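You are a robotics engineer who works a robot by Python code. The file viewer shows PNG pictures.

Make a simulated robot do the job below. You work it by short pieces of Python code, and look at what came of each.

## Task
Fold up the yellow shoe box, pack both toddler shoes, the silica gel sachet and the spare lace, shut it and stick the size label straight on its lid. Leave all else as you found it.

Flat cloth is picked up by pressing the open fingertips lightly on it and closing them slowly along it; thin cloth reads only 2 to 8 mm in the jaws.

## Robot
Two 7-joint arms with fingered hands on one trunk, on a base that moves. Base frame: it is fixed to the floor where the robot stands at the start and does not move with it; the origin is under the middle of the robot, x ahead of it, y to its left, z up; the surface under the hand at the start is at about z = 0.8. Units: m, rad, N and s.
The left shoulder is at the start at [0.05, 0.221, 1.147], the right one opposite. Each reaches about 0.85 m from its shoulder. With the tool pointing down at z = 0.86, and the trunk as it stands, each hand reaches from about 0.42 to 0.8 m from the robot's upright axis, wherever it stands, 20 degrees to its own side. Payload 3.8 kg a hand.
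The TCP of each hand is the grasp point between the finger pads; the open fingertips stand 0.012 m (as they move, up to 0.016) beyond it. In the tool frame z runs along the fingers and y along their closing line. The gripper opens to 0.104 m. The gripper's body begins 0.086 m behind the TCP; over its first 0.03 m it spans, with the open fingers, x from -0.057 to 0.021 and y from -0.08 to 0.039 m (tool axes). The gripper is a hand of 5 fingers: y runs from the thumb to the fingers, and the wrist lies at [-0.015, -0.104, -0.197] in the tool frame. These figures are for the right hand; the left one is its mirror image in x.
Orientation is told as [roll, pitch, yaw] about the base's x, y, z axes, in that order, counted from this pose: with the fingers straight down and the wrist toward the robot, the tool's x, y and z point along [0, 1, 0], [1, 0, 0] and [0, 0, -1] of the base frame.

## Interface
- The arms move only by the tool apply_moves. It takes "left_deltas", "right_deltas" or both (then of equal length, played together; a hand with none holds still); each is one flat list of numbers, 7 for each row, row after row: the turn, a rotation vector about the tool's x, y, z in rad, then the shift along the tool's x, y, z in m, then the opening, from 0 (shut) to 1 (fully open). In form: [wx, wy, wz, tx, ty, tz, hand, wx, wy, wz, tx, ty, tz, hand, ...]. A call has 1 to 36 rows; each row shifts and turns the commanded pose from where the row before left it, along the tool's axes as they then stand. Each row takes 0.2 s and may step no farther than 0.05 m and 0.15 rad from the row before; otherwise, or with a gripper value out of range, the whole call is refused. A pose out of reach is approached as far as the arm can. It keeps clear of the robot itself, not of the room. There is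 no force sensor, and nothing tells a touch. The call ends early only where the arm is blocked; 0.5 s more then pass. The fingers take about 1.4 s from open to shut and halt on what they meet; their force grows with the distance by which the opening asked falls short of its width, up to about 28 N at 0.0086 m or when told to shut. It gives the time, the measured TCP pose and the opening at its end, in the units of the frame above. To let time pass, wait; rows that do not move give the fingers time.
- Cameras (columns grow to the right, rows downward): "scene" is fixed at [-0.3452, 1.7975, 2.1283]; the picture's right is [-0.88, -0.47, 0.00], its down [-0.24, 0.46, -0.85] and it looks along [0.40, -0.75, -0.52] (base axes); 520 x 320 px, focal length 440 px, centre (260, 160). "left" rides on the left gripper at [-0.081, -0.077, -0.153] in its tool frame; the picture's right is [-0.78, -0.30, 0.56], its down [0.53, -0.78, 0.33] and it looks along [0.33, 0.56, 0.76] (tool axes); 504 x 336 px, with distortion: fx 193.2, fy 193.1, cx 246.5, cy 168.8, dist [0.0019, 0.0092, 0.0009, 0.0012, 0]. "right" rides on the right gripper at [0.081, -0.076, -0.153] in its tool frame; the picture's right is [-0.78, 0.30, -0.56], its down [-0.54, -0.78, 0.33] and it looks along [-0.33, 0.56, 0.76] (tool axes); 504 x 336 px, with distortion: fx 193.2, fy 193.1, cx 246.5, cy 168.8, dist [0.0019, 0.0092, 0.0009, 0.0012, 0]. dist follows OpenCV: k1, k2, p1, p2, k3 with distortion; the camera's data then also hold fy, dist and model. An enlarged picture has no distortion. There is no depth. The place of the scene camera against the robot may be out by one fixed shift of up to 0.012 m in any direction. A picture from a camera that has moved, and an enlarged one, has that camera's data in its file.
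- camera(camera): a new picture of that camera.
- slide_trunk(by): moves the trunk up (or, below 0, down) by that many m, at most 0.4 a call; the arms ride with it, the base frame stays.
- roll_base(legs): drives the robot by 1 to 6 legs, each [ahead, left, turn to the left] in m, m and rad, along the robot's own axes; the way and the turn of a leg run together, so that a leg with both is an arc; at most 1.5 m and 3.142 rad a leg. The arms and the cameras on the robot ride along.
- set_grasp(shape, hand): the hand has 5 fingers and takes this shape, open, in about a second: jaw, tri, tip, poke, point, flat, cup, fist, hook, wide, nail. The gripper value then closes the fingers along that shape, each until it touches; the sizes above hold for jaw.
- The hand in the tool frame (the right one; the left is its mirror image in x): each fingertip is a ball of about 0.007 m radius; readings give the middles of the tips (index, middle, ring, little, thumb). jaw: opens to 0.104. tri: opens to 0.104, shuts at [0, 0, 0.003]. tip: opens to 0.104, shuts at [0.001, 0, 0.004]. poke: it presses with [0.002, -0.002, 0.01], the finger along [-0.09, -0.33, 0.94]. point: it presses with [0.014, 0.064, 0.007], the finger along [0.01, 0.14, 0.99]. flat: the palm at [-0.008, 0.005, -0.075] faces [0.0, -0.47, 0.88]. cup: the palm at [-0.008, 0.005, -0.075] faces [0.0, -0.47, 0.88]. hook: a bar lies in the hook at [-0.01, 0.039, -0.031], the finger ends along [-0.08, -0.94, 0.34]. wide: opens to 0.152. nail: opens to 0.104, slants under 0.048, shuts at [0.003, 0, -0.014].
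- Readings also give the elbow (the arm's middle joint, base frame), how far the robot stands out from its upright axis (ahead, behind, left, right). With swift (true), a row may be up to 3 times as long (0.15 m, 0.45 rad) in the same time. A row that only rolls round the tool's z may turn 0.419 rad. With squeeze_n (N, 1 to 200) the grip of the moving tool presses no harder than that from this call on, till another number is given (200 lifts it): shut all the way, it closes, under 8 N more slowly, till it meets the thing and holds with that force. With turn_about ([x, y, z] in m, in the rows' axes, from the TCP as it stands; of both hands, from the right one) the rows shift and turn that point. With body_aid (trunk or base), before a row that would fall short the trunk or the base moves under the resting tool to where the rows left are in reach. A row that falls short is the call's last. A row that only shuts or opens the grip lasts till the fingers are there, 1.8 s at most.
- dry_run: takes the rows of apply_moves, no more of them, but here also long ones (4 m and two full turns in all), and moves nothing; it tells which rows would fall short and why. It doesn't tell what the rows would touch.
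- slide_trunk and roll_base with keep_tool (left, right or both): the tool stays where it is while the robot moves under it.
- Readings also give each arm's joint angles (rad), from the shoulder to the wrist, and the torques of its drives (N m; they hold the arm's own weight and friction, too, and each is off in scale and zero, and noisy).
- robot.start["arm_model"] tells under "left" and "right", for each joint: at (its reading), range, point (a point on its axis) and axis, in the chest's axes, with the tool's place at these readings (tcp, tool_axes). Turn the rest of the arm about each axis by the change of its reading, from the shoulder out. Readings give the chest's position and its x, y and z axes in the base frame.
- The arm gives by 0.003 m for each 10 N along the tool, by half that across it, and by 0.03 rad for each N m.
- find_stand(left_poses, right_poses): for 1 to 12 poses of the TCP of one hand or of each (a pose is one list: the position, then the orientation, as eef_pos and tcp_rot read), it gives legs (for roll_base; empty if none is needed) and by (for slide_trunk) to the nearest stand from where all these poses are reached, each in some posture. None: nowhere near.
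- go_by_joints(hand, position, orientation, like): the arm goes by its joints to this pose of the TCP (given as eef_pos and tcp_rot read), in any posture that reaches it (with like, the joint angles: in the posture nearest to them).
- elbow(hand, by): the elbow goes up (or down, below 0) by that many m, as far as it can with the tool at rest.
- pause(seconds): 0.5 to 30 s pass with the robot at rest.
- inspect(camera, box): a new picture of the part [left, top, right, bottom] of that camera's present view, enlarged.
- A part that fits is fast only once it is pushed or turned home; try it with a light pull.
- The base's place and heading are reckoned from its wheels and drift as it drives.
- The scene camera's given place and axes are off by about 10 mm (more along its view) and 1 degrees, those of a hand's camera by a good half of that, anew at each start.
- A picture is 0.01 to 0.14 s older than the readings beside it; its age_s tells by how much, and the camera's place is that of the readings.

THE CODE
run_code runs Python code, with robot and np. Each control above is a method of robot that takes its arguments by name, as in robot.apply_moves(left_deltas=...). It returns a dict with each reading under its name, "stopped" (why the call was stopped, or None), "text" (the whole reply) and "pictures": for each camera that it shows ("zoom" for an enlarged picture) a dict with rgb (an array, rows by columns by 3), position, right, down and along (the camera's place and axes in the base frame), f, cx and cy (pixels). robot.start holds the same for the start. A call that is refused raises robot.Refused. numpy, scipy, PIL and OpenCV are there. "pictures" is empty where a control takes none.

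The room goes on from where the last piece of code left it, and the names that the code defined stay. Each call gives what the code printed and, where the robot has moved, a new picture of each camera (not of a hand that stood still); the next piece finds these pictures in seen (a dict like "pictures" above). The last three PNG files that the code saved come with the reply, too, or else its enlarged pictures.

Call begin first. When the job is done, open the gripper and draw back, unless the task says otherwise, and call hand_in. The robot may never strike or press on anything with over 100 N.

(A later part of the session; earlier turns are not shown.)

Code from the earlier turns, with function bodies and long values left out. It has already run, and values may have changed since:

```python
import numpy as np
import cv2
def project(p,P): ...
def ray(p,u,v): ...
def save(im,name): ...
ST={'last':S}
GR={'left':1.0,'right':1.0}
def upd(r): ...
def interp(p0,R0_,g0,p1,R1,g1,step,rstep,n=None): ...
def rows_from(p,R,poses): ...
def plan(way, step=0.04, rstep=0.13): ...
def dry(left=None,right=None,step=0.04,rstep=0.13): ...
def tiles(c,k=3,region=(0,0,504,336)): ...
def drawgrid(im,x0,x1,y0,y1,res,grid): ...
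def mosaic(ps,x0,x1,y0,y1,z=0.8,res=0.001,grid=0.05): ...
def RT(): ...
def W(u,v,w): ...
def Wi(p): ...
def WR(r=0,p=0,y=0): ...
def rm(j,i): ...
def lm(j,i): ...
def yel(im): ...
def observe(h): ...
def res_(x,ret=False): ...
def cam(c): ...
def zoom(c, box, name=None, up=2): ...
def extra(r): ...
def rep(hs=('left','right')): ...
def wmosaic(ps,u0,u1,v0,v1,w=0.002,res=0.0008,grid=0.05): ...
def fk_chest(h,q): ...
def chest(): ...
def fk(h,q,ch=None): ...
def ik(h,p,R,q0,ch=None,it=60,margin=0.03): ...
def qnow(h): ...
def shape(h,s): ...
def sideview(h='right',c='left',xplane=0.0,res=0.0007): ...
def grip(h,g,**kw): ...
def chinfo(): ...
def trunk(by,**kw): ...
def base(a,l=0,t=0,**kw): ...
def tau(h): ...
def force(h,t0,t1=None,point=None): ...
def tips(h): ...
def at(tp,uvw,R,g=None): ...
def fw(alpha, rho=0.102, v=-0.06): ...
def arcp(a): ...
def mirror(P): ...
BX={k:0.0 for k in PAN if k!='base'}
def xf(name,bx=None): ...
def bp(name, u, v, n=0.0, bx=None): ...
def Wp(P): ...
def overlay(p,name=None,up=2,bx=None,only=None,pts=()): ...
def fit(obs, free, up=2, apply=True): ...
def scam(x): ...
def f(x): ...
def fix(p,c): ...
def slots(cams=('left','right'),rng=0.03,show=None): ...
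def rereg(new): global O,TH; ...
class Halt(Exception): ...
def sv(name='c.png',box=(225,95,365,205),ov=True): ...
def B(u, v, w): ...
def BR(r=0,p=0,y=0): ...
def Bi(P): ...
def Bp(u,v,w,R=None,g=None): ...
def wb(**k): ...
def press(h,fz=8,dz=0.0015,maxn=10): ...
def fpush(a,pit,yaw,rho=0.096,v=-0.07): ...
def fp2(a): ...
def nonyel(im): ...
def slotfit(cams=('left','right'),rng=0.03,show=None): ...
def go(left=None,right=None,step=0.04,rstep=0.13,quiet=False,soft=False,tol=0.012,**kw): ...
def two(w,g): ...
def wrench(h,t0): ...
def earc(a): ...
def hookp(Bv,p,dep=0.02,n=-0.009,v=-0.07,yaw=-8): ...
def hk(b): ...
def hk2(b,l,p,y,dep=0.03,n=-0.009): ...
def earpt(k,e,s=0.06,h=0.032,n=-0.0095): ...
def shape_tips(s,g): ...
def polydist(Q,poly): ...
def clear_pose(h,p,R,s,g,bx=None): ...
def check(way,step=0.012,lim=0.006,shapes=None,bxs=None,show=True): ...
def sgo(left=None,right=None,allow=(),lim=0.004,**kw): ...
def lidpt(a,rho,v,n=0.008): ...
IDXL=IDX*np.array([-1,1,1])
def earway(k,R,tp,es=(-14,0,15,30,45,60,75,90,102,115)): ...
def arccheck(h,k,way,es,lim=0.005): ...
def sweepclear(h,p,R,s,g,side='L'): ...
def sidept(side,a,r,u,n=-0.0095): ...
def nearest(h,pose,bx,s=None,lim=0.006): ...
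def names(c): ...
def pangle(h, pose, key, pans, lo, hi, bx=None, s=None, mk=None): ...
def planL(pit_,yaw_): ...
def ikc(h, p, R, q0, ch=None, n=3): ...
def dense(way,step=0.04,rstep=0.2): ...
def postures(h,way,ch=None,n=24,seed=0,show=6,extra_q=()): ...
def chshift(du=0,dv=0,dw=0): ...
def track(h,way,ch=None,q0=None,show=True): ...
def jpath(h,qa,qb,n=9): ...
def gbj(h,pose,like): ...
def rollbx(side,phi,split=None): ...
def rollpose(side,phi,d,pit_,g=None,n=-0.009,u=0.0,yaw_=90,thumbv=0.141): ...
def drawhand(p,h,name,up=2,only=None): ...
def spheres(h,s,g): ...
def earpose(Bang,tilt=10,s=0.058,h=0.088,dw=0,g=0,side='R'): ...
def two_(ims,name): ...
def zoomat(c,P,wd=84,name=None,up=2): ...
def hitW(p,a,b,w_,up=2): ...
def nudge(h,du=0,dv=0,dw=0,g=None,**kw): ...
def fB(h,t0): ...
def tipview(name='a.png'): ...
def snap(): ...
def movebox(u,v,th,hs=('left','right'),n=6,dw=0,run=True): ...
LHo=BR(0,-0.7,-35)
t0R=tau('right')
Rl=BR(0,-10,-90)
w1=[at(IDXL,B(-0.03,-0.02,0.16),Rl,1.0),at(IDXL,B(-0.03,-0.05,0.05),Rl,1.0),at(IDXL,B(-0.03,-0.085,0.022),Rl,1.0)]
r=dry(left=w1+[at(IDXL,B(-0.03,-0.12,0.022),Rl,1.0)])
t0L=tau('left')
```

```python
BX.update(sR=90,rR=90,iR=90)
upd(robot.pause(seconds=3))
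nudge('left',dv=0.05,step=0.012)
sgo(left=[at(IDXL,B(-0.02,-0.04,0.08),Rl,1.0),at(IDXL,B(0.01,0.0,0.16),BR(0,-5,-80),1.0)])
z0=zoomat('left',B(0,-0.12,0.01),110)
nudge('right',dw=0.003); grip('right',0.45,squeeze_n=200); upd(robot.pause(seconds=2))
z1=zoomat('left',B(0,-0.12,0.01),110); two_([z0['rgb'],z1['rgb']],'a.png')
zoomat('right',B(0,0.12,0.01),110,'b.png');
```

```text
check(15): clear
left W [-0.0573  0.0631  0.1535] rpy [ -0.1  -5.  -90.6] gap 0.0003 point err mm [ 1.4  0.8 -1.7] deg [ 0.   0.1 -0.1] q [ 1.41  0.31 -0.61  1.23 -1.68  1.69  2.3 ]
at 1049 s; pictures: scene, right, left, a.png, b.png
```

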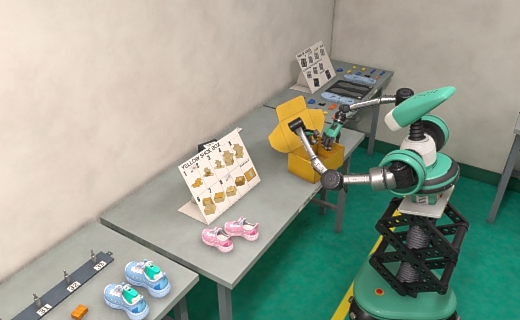

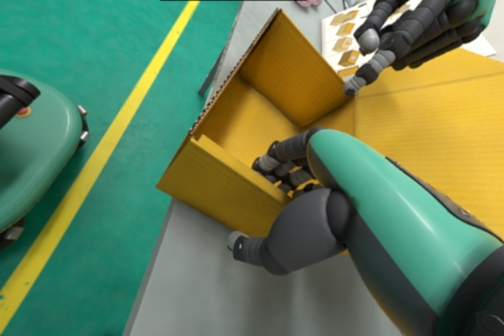

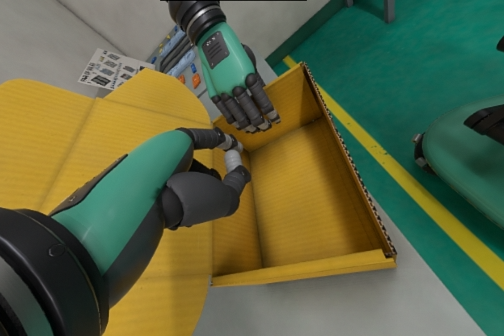

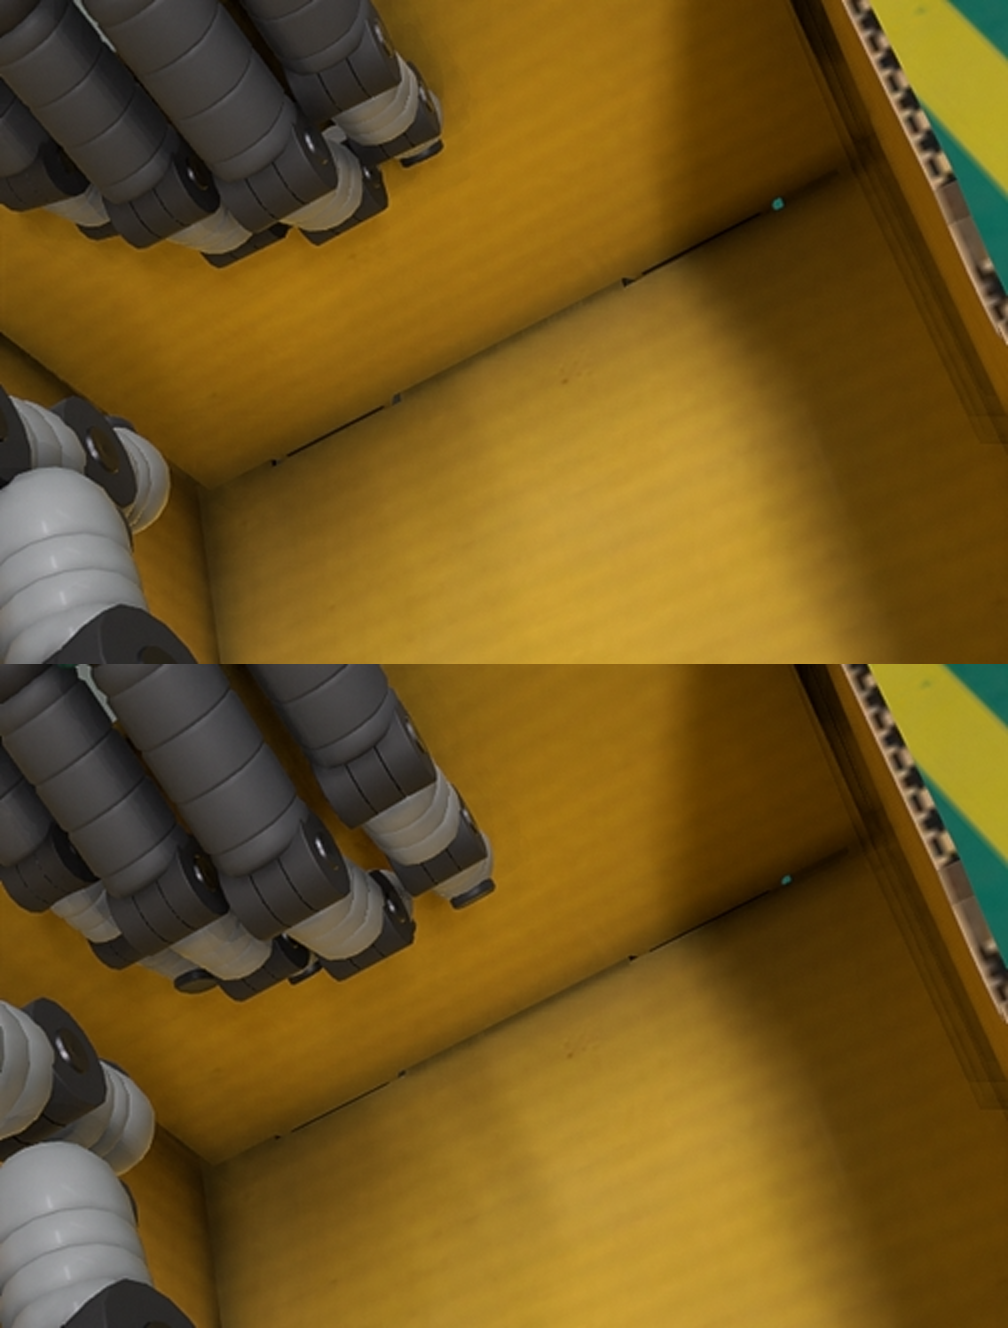

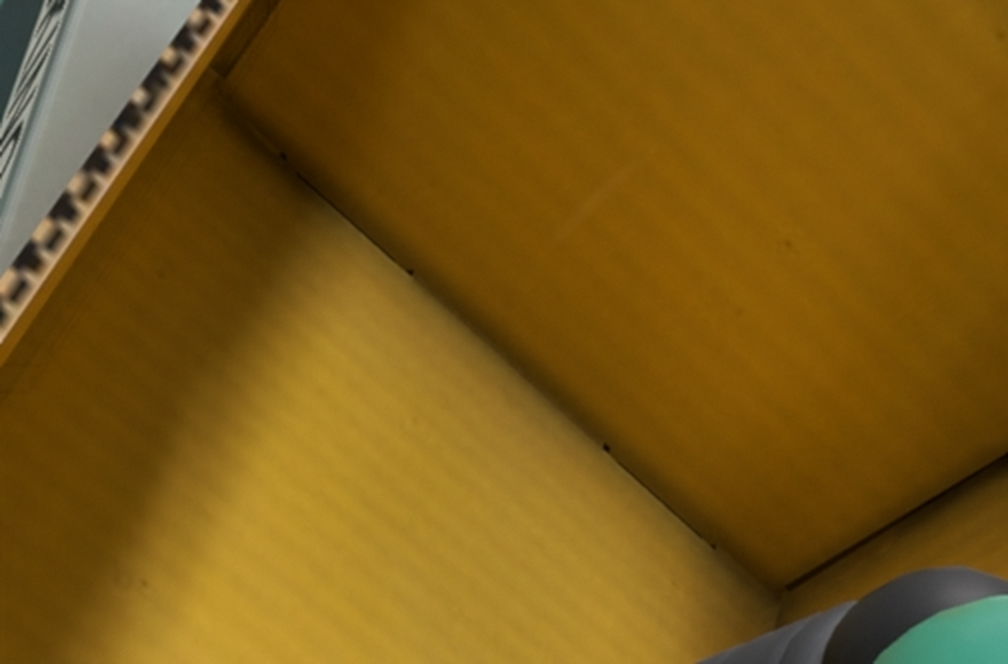

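```python
pr=cam('right'); pl=cam('left'); overlay(pr,'r0.png'); overlay(pl,'l0.png')
sgo(left=Bp(-0.011,0.125,0.17,BR(0,0,-90),1.0)); shape('left','jaw')
sgo(left=[Bp(-0.011,0.125,0.15,BR(0,0,-90),0.4),Bp(-0.011,0.125,0.085,BR(0,0,-90),0.4)])
pl=cam('left'); overlay(pl,'l.png')
```

```text
check(6): clear
left W [-0.0691  0.1285  0.1671] rpy [ 1.000e-01 -3.000e-01 -1.004e+02] gap 0.0003 point err mm [ 1.5  2.  -2.9] deg [-0.3 -0.   0.1] q [ 1.51  0.43 -0.69  1.19 -1.54  1.84  2.12]
check(8): clear
left W [-0.0701  0.1275  0.0838] rpy [-1.000e-01 -2.000e-01 -1.004e+02] gap 0.0416 jaw err mm [ 0.5  1.  -1.2] deg [-0.2  0.1  0.1] q [ 1.35  0.47 -0.73  1.24 -1.57  1.72  2.04]
at 1053 s; pictures: scene, left, r0.png, l0.png, l.png
```

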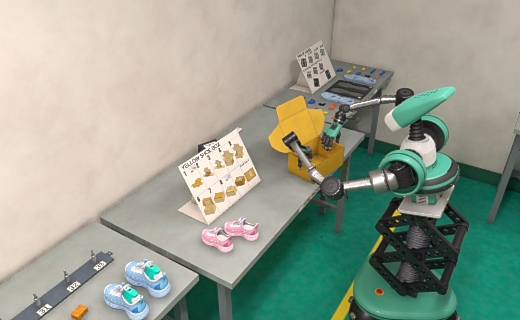

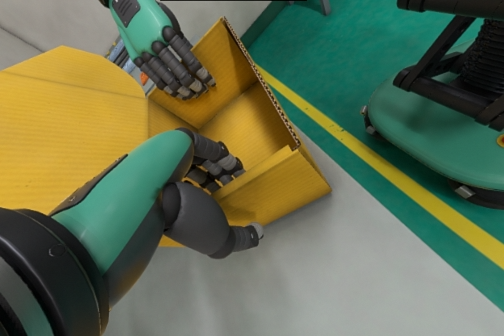

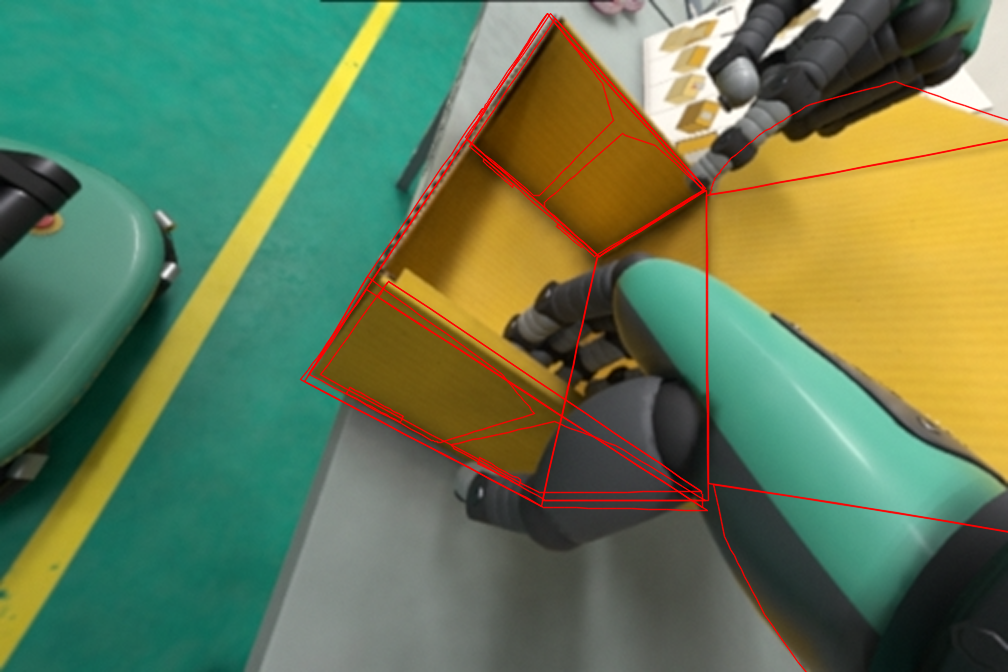

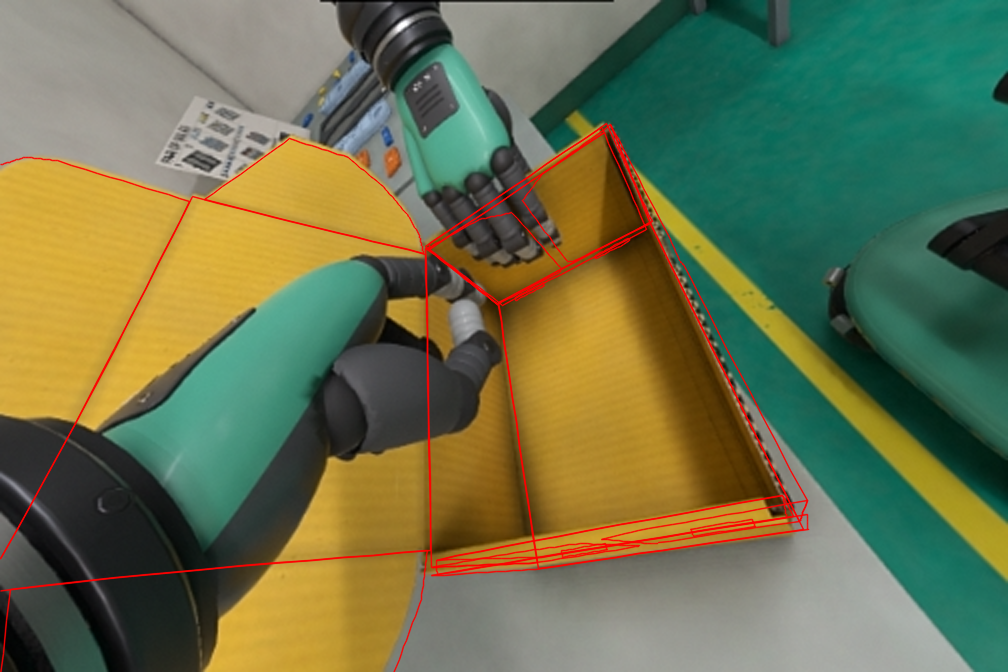

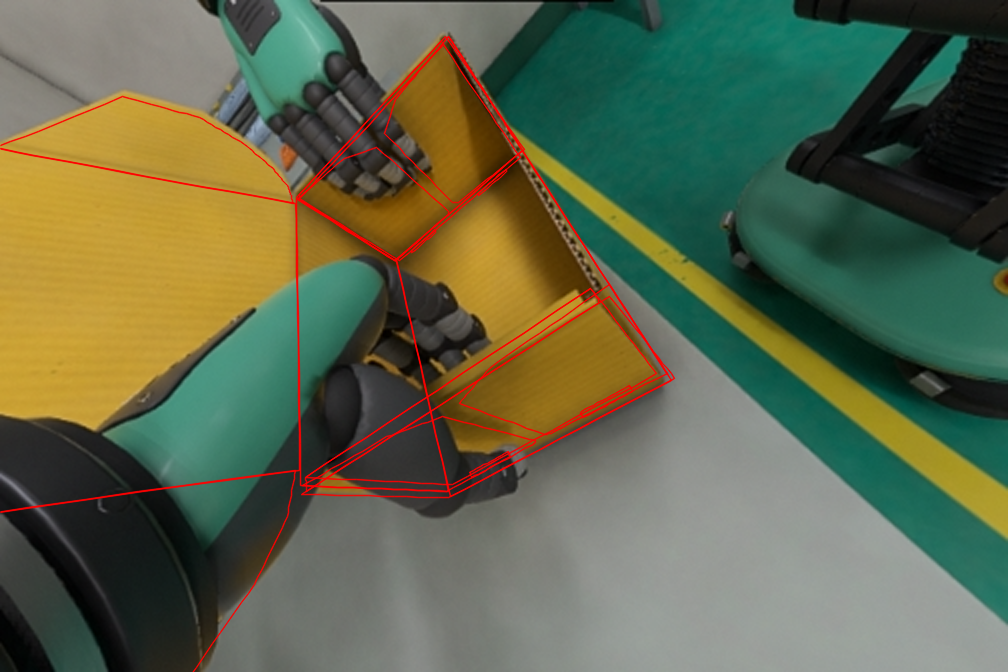

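```python
go(right=Bp(-0.011,-0.124,0.085,BR(0,0,90),0.4),quiet=True)
def grip2(g,**kw):
    r=upd(robot.apply_moves(left_deltas=[0,0,0,0,0,0,float(g)],right_deltas=[0,0,0,0,0,0,float(g)],**kw)); GR['left']=GR['right']=g; return r
grip2(0,squeeze_n=12); r=grip2(0); print(r['left_finger_gap'],r['right_finger_gap'])
movebox(-0.03,0.02,0.0)
grip2(0.45,squeeze_n=200)
sgo(left=Bp(-0.02,0.125,0.17,BR(0,0,-90),0.45),right=Bp(-0.02,-0.125,0.17,BR(0,0,90),0.45),lim=0)
pl=cam('left'); overlay(pl,'l.png'); pr=cam('right'); overlay(pr,'r.png'); ps=sv('c.png',(255,85,385,205));
```

```text
0.0043 0.0061
every row is in reach
left fingertips at the last pose, as now bent (base frame): [[0.398, 0.041, 0.879], [0.415, 0.039, 0.88], [0.432, 0.037, 0.884], [0.447, 0.037, 0.896], [0.406, 0.06, 0.881]]
right fingertips at the last pose, as now bent (base frame): [[0.383, -0.192, 0.878], [0.4, -0.193, 0.877], [0.417, -0.195, 0.88], [0.432, -0.196, 0.893], [0.387, -0.212, 0.879]]
left W [-0.041   0.1447  0.0852] rpy [ -0.4  -0.3 -90.2] gap 0.0035 jaw err mm [ 0.  -0.3  0.2] deg [-0.3  0.4 -0.2] q [ 1.38  0.48 -0.72  1.17 -1.62  1.65  2.11]
right W [-0.0435 -0.1044  0.0816] rpy [ 0.3  0.2 90.4] gap 0.0062 jaw err mm [-2.5 -0.4 -3.4] deg [-0.2  0.3  0.4] q [ 1.97  0.61 -1.83  1.17 -0.79  1.19  1.96]
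check(8): clear
left W [-0.0493  0.1466  0.1695] rpy [ -0.3  -0.1 -89.9] gap 0.0453 jaw err mm [ 0.7  1.6 -0.5] deg [-0.1  0.3  0.1] q [ 1.52  0.47 -0.7   1.18 -1.57  1.76  2.22]
right W [-0.0515 -0.1069  0.1653] rpy [ 0.2  0.2 90. ] gap 0.0463 jaw err mm [-1.5 -1.9 -4.7] deg [-0.2  0.2  0. ] q [ 2.1   0.62 -1.78  1.18 -0.77  1.31  2.05]
at 1061 s; pictures: scene, right, left, l.png, r.png, c.png
```

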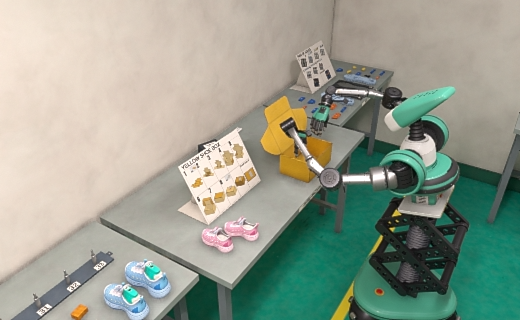

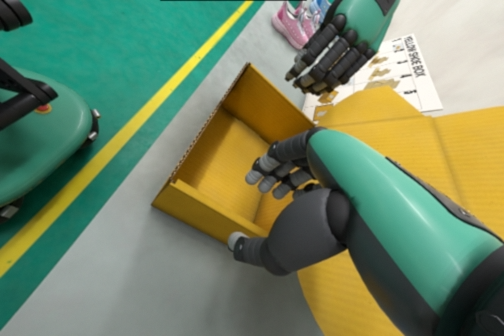

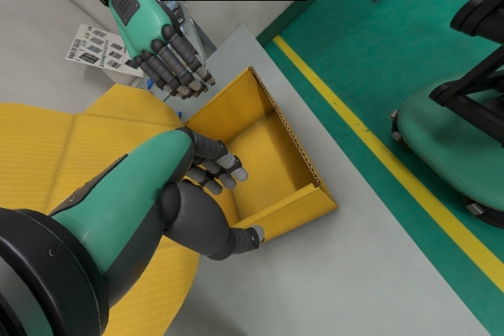

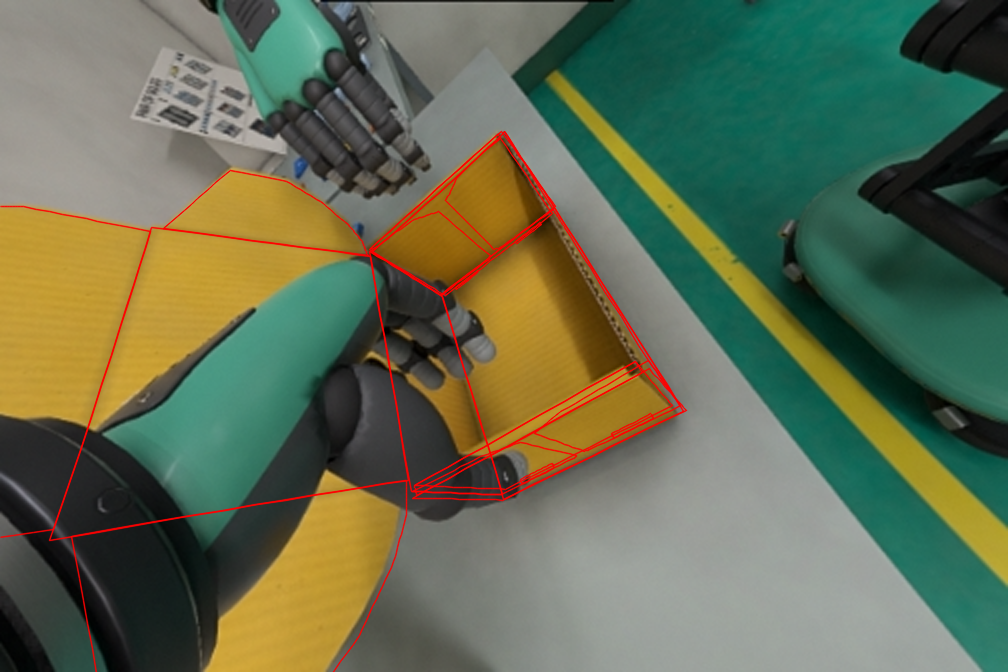

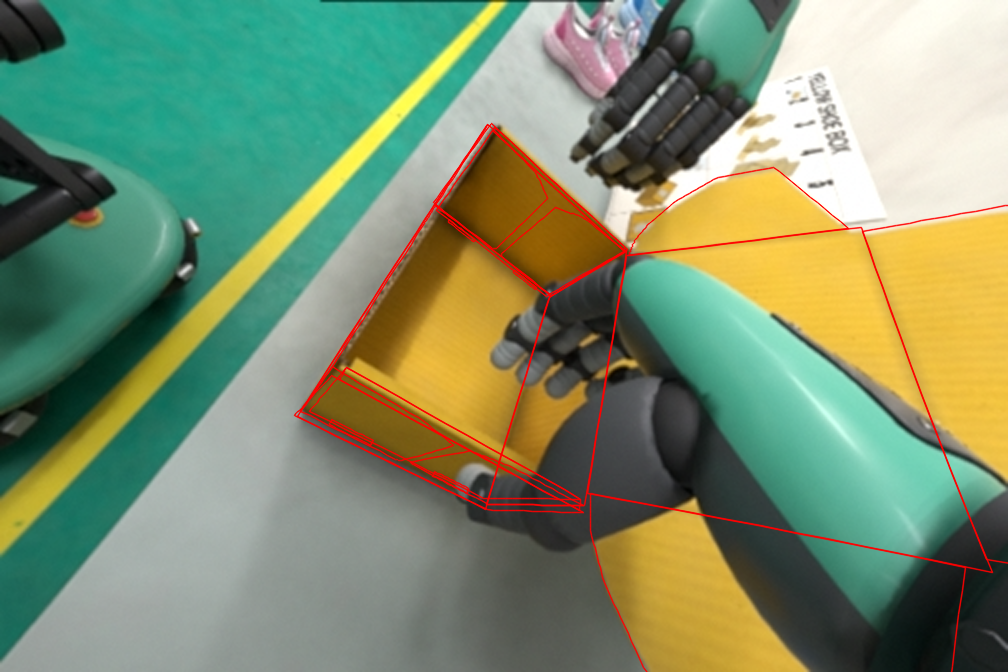

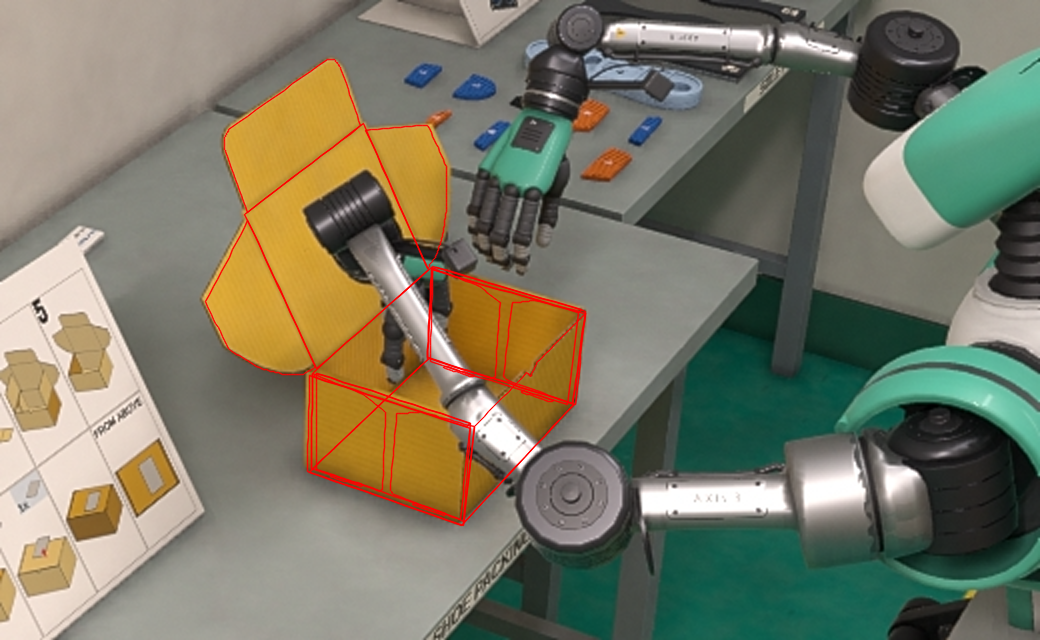

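```python
BX.update(u=-0.028,v=0.021,F=89)
PL=(W(-0.23,0.32,0.25),WR(0,-10,-60),0.45); PR=(W(-0.23,-0.30,0.25),WR(0,-10,60),0.45)
sgo(left=[Bp(-0.05,0.14,0.22,BR(0,0,-90),0.45),PL],right=[Bp(-0.05,-0.14,0.22,BR(0,0,90),0.45),PR])
for h,sg in(('left',1),('right',-1)):
    P2=(W(-0.2,0.01+sg*0.25,0.25),WR(0,0,-sg*15),0.45)
    q,e=ikc(h,P2[0],P2[1],[1.3,0.6,-0.9,1.9,0.8,-1.3,0.5]); print(h,q.round(2),e); jpath(h,qnow(h),q,7)
zoom('scene',(180,195,280,270),'c.png');
```

```text
check(25): clear
left W [-0.2302  0.3205  0.2502] rpy [ -0.1 -10.2 -60. ] gap 0.0453 jaw err mm [-0.2  0.5  0.2] deg [-0.2 -0.  -0. ] q [ 0.55  1.29  0.34  1.98 -1.12  1.57  2.67]
right W [-0.2303 -0.2999  0.2465] rpy [-0.1 -9.7 59.8] gap 0.0463 jaw err mm [-0.3  0.1 -3.5] deg [-0.3  0.1 -0.2] q [ 2.4   1.65 -1.68  1.97 -0.92  1.37  2.53]
left [ 1.38  1.23 -0.49  2.2   1.47 -1.67  0.58] 9.33469361098909e-05
[-0.23  0.32  0.25] wrist [-0.29  0.45  0.43] elbow [-0.53  0.52  0.21]
[-0.21  0.22  0.37] wrist [-0.28  0.43  0.43] elbow [-0.51  0.52  0.21]
[-0.19  0.21  0.5 ] wrist [-0.28  0.4   0.43] elbow [-0.5   0.51  0.22]
[-0.14  0.25  0.55] wrist [-0.28  0.38  0.44] elbow [-0.49  0.51  0.22]
[-0.08  0.28  0.49] wrist [-0.29  0.35  0.44] elbow [-0.48  0.51  0.23]
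[-0.09  0.26  0.36] wrist [-0.29  0.33  0.44] elbow [-0.47  0.51  0.24]
[-0.2   0.26  0.25] wrist [-0.3   0.3   0.45] elbow [-0.46  0.51  0.25]
right [ 1.36  1.25 -0.47  2.19  1.48 -1.66  0.55] 5.434477785444916e-06
[-0.23 -0.3   0.25] wrist [-0.29 -0.42  0.42] elbow [-0.57 -0.5   0.27]
[-0.19 -0.2   0.36] wrist [-0.28 -0.39  0.44] elbow [-0.55 -0.5   0.28]
[-0.16 -0.18  0.48] wrist [-0.28 -0.36  0.45] elbow [-0.54 -0.5   0.29]
[-0.11 -0.21  0.52] wrist [-0.28 -0.33  0.45] elbow [-0.52 -0.49  0.29]
[-0.07 -0.24  0.47] wrist [-0.28 -0.3   0.45] elbow [-0.5  -0.49  0.28]
[-0.1  -0.24  0.35] wrist [-0.29 -0.29  0.45] elbow [-0.48 -0.48  0.27]
[-0.2  -0.24  0.25] wrist [-0.3  -0.28  0.45] elbow [-0.47 -0.48  0.25]
at 1063 s; pictures: scene, right, left, c.png
```

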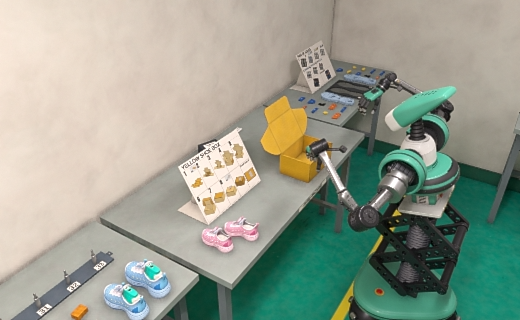

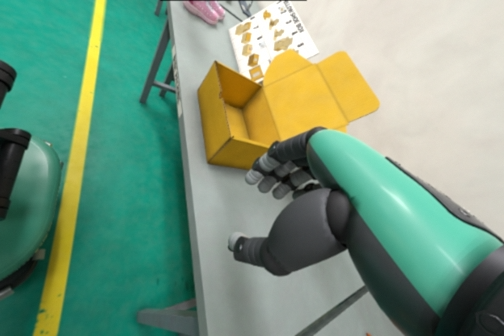

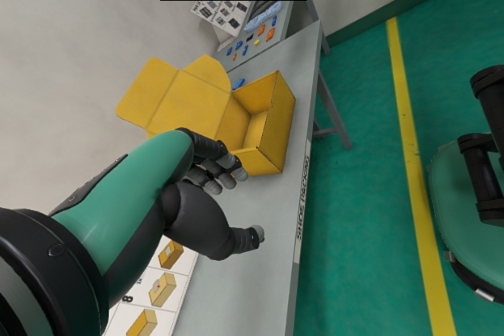

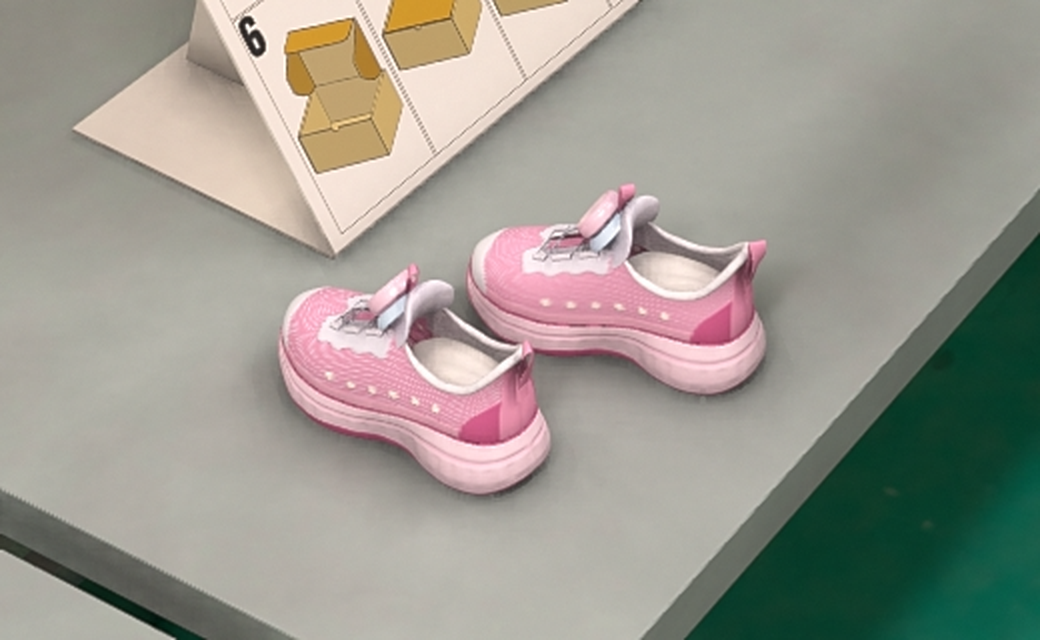

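```python
for h,sg in(('left',1),('right',-1)):
    P2=(W(-0.2,0.01+sg*0.25,0.25),WR(0,0,-sg*15),0.45)
    q,e=ikc(h,P2[0],P2[1],[1.3,0.6,-0.9,1.9,0.8,-1.3,0.5]); gbj(h,P2,q)
ps=zoom('scene',(180,195,280,270))
for nm_,a,b,w_ in(('A toe',480,265,0.025),('A heel',755,345,0.02),('A heeltab',758,243,0.075),('B toe',295,310,0.025),('B heel',535,455,0.02),('B heeltab',528,345,0.075),('card corner',336,255,0)): print(nm_,hitW(ps,a,b,w_).round(3))
base(0,0.62)
rep()
```

```text
[]
left W [-0.1995  0.2606  0.2511] rpy [ -0.1   0.1 -14.8] gap 0.0451 jaw err mm [0. 0. 0.] deg [0. 0. 0.] q [ 1.4   1.24 -0.51  2.2   1.48 -1.67  0.58]
[]
right W [-0.2005 -0.2396  0.2492] rpy [ 0.1  0.2 15. ] gap 0.0463 jaw err mm [0. 0. 0.] deg [0. 0. 0.] q [ 1.4   1.26 -0.52  2.19  1.49 -1.65  0.56]
A toe [0.037 0.671 0.025]
A heel [-0.116  0.641  0.02 ]
A heeltab [-0.109  0.627  0.075]
B toe [0.097 0.751 0.025]
B heel [-0.067  0.766  0.02 ]
B heeltab [-0.054  0.751  0.075]
card corner [0.125 0.684 0.   ]
chest W [-0.6113  0.6491  0.2778] pitch 13.5 base W [-0.649  0.65 ] hd 0.0 [-0.156, 0.3] [0.519, 0.376, 0.57, 0.571]
left W [-0.1974  0.8929  0.2501] rpy [ -0.1   0.1 -15.1] gap 0.0451 jaw err mm [0. 0. 0.] deg [0. 0. 0.] q [ 1.4   1.24 -0.51  2.2   1.48 -1.67  0.58]
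right W [-0.1992  0.3936  0.2497] rpy [-0.1  0.1 14.8] gap 0.0463 jaw err mm [0. 0. 0.] deg [0. 0. 0.] q [ 1.4   1.26 -0.52  2.19  1.49 -1.65  0.56]
at 1076 s; pictures: scene, right, left, 1522_zoom.png
```

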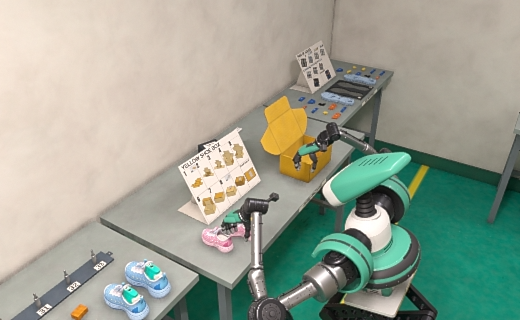

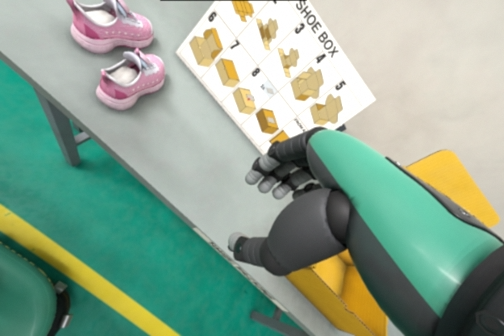

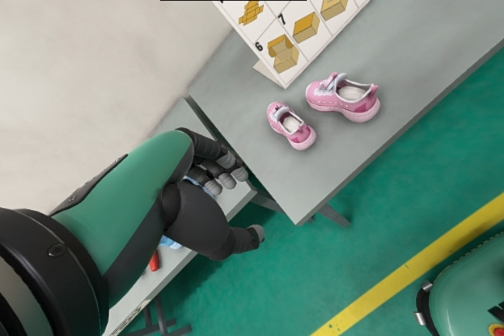

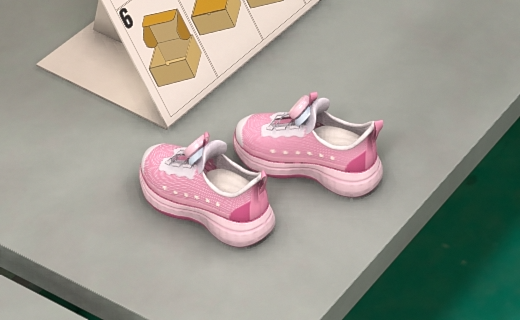

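```python
go(left=(W(0.05,0.785,0.26),WR(0,0,0),0.45),right=(W(-0.12,0.42,0.16),WR(0,-10,70),0.45))
def topview(p,u0,u1,v0,v1,w_,res=0.0004,name=None,grid=0.02,pts=()):
    us=np.arange(u1,u0,-res); vs=np.arange(v1,v0,-res); U,V=np.meshgrid(us,vs,indexing='ij')
    uv=project(p,Wp(np.stack([U.ravel(),V.ravel(),np.full(U.size,w_)],1))).reshape(U.shape+(2,)).astype(np.float32)
    im=cv2.remap(np.ascontiguousarray(p['rgb']),uv[...,0],uv[...,1],cv2.INTER_CUBIC)
    if grid:
        ov=im.copy()
        for u_ in np.arange(np.ceil(u0/grid)*grid,u1,grid):
            y=int(round((u1-u_)/res)); cv2.line(ov,(0,y),(im.shape[1],y),(0,0,255),1); cv2.putText(im,'%.2f'%u_,(2,y-2),0,0.4,(0,0,160),1)
        for v_ in np.arange(np.ceil(v0/grid)*grid,v1,grid):
            x=int(round((v1-v_)/res)); cv2.line(ov,(x,0),(x,im.shape[0]),(0,0,255),1); cv2.putText(im,'%.2f'%v_,(x+2,12),0,0.4,(0,0,160),1)
        im=cv2.addWeighted(im,0.75,ov,0.25,0)
    for P in pts: cv2.circle(im,(int(round((v1-P[1])/res)),int(round((u1-P[0])/res))),3,(255,0,0),-1)
    if name: save(im,name)
    return im
zl=zoomat('left',(-0.01,0.70,0.02),260); print(Wi(np.array(zl['position'])).round(3))
topview(zl,-0.18,0.15,0.56,0.86,0.018,name='a.png')
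zr=zoomat('right',(-0.02,0.69,0.04),200,'b.png'); print(Wi(np.array(zr['position'])).round(3))
```

```text
left W [0.0506 0.7855 0.2607] rpy [0.3 0.  0.1] gap 0.0451 jaw err mm [0.6 0.5 0.7] deg [0.3 0.  0.1] q [ 1.81  0.38 -0.94  1.13  0.88 -1.61  0.56]
right W [-0.1201  0.4201  0.1596] rpy [  0.1 -10.3  70. ] gap 0.0463 jaw err mm [-0.1  0.1 -0.4] deg [ 0.3 -0.   0.1] q [ 1.15  1.03 -0.52  1.72  1.83 -1.42 -0.68]
[-0.025  0.702  0.413]
[-0.227  0.359  0.288]
at 1078 s; pictures: scene, right, left, a.png, b.png
```

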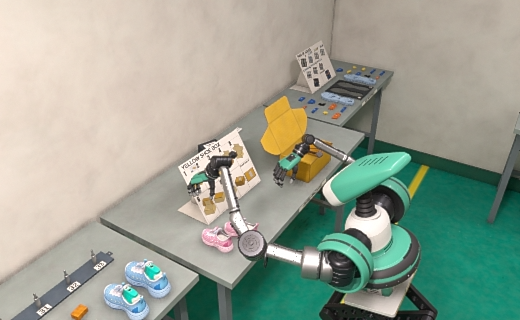

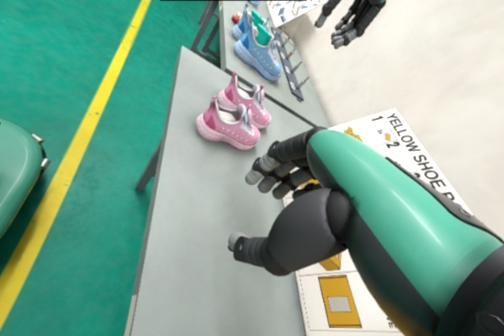

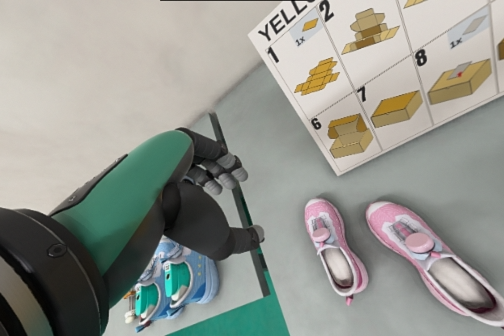

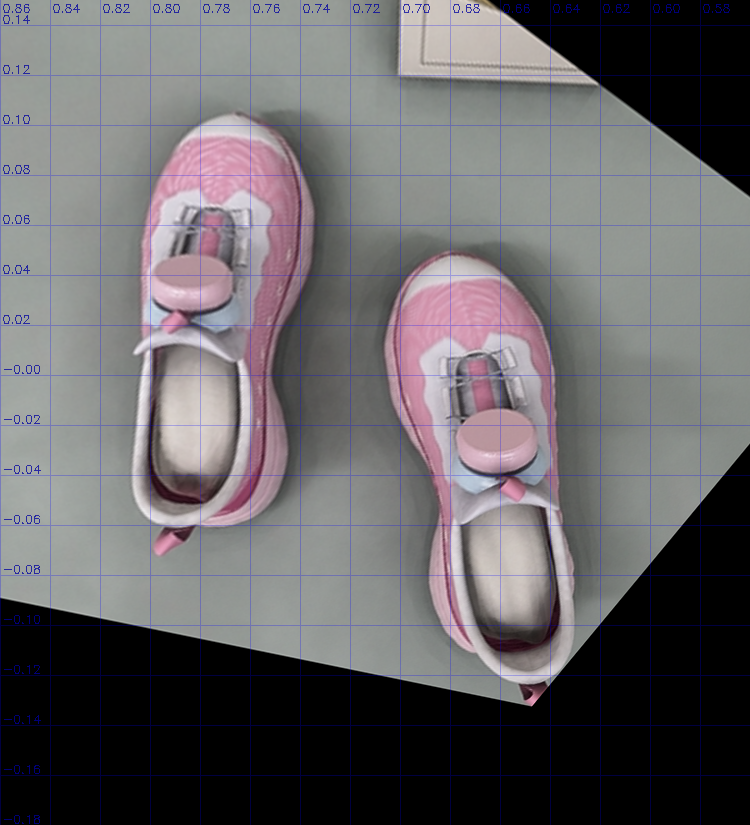

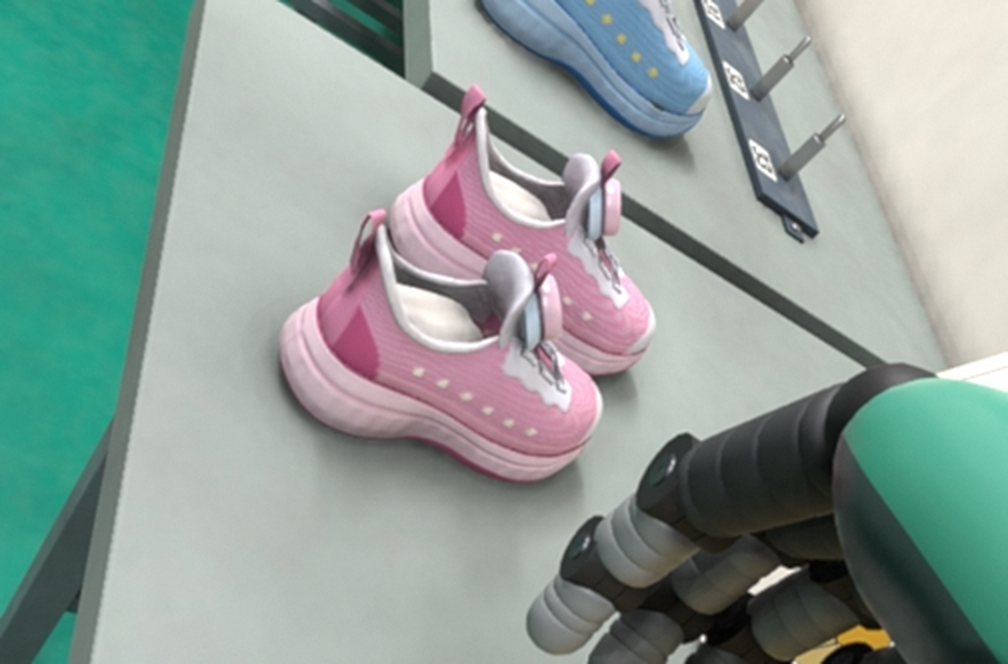

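```python
def tri2(o1,d1,o2,d2):
    t=np.linalg.lstsq(np.c_[d1,-d2],o2-o1,rcond=None)[0]; a=o1+t[0]*d1; b=o2+t[1]*d2
    return Wi((a+b)/2),np.linalg.norm(a-b)
def tri_top(p,uvw,q,a,b,up=2):
    o=np.array(p['position']); d=W(*uvw)-o; d/=np.linalg.norm(d)
    return tri2(o,d,*ray(q,(a+0.5)/up-0.5,(b+0.5)/up-0.5))
for nm_,uv_,px in(('A heeltab',(-0.129,0.647),(375,216)),('A tonguetab',(-0.046,0.654),(549,260)),('A toe',(0.047,0.678),(601,410)),('A dial',(-0.024,0.661),(556,308)),('A collar R',(-0.08,0.634),(440,348)),('A heel collar',(-0.12,0.651),(383,230)),
    ('B heeltab',(-0.068,0.794),(475,92)),('B tonguetab',(0.021,0.790),(612,157)),('B toe',(0.103,0.766),(653,318)),('B dial',(0.04,0.783),(616,205))):
    P,e=tri_top(zl,uv_+(0.018,),zr,*px); print(nm_,P.round(4),round(e,4))
```

```text
A heeltab [-0.1126  0.6569  0.085 ] 0.0026
A tonguetab [-0.0425  0.6644  0.0998] 0.002
A toe [0.0447 0.6787 0.0315] 0.0004
A dial [-0.024   0.6673  0.0799] 0.0004
A collar R [-0.0718  0.6394  0.0582] 0.0059
A heel collar [-0.1062  0.6594  0.0795] 0.0023
B heeltab [-0.0617  0.7787  0.0863] 0.0025
B tonguetab [0.0103 0.7726 0.0994] 0.003
B toe [0.0943 0.7638 0.0387] 0.0045
B dial [0.0287 0.7707 0.0807] 0.0023
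at 1078 s; pictures: none, as the robot has not moved
```

```python
SA=dict(heel=np.array([-0.113,0.656]),th=7.8); SB=dict(heel=np.array([-0.061,0.775]),th=-3.5)
def shoept(S,s,l=0,w_=0):
    t=np.radians(S['th']); return np.array([S['heel'][0]+s*np.cos(t)-l*np.sin(t),S['heel'][1]+s*np.sin(t)+l*np.cos(t),w_])
RA=WR(0,0,90+SA['th']); RB=WR(0,0,-90+SB['th'])
wA=[(W(*shoept(SA,0.044,0,0.17)),RA,0.78),(W(*shoept(SA,0.044,0,0.042)),RA,0.78)]
wB=[(W(*shoept(SB,0.044,0,0.17)),RB,0.78),(W(*shoept(SB,0.044,0,0.042)),RB,0.78)]
go(left=(W(-0.08,0.92,0.26),WR(0,0,-50),0.78))
dry(right=wA); dry(left=wB)
go(right=wA[0])
def drawpts(p,pts,name,up=2):
    im=cv2.resize(np.ascontiguousarray(p['rgb']),None,fx=up,fy=up,interpolation=cv2.INTER_CUBIC)
    for P in pts:
        c=(project(p,Wp(np.array(P)))+0.5)*up-0.5
        if np.all(np.abs(c)<5000): cv2.circle(im,tuple(np.round(c).astype(int).tolist()),4,(0,0,255),2)
    save(im,name)
drawpts(cam('right'),[(-0.1126,0.6569,0.085),(-0.0425,0.6644,0.0998),(0.0447,0.6787,0.0315),shoept(SA,0.044,0.025,0.042),shoept(SA,0.044,-0.025,0.042)],'r.png')
```

```text
left W [-0.0797  0.9209  0.2612] rpy [  0.   -0.3 -50. ] gap 0.0825 jaw err mm [0.3 0.9 1.2] deg [-0.2 -0.2 -0. ] q [ 1.54  0.89 -0.6   1.5   1.55 -1.7  -0.34]
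every row is in reach
right fingertips at the last pose, as now bent (base frame): [[0.402, 0.595, 0.839], [0.419, 0.596, 0.839], [0.436, 0.599, 0.843], [0.451, 0.602, 0.855], [0.412, 0.535, 0.84]]
every row is in reach
left fingertips at the last pose, as now bent (base frame): [[0.459, 0.626, 0.838], [0.476, 0.625, 0.838], [0.493, 0.622, 0.842], [0.508, 0.62, 0.856], [0.477, 0.721, 0.839]]
right W [-0.0699  0.6625  0.1715] rpy [ 0.2  0.  98.1] gap 0.0821 jaw err mm [-0.5  0.5  1.5] deg [-0.   0.2  0.3] q [ 1.63  0.21 -0.89  1.1   1.62 -1.64 -0.86]
at 1083 s; pictures: scene, right, left, r.png
```

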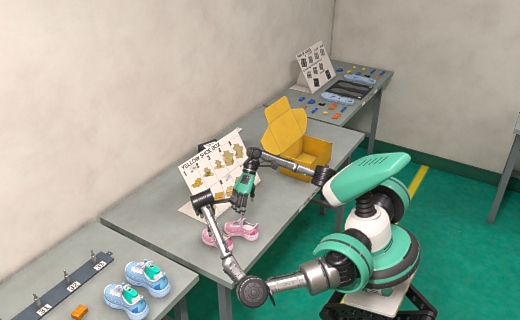

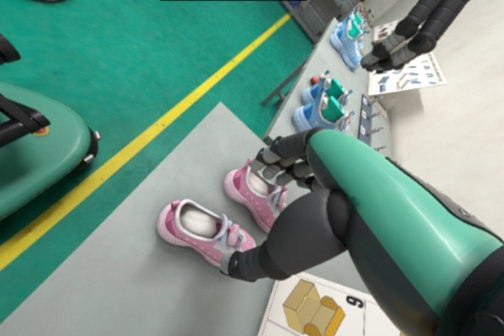

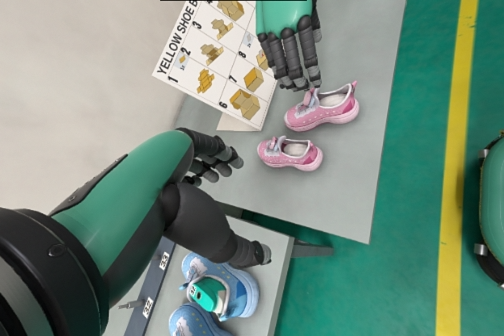

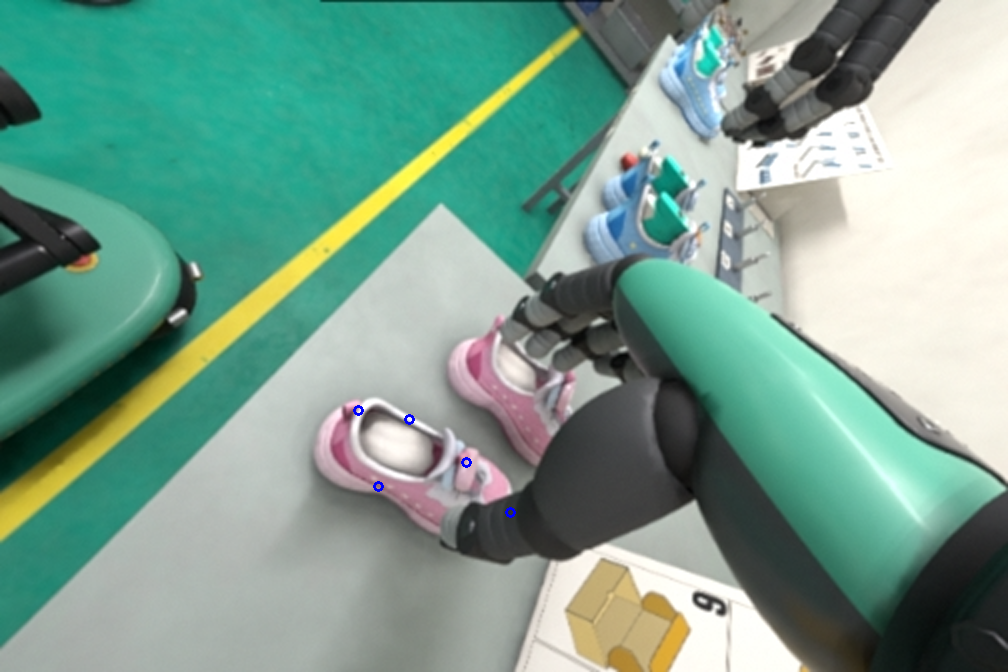

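```python
def descend(h,P,R,g,ws,lim=4):
    t0=None
    for w_ in ws:
        go(**{h:(W(P[0],P[1],w_),R,g)},quiet=True,step=0.02)
        if t0 is None: t0=tau(h); continue
        F=force(h,t0); print(w_,F.round(1))
        if F[2]>lim: return False
    return True
PA=shoept(SA,0.043,-0.001)
descend('right',PA,RA,0.78,(0.09,0.065,0.053,0.042))
zoom('right',(130,100,370,290),'r.png'); zoomat('left',(-0.04,0.67,0.06),170,'l.png');
```

```text
0.065 [ 0.5 -0.4  0.2]
0.053 [ 0.1 -0.5  0.6]
0.042 [ 0.6  0.  -0.4]
at 1086 s; pictures: scene, right, r.png, l.png
```

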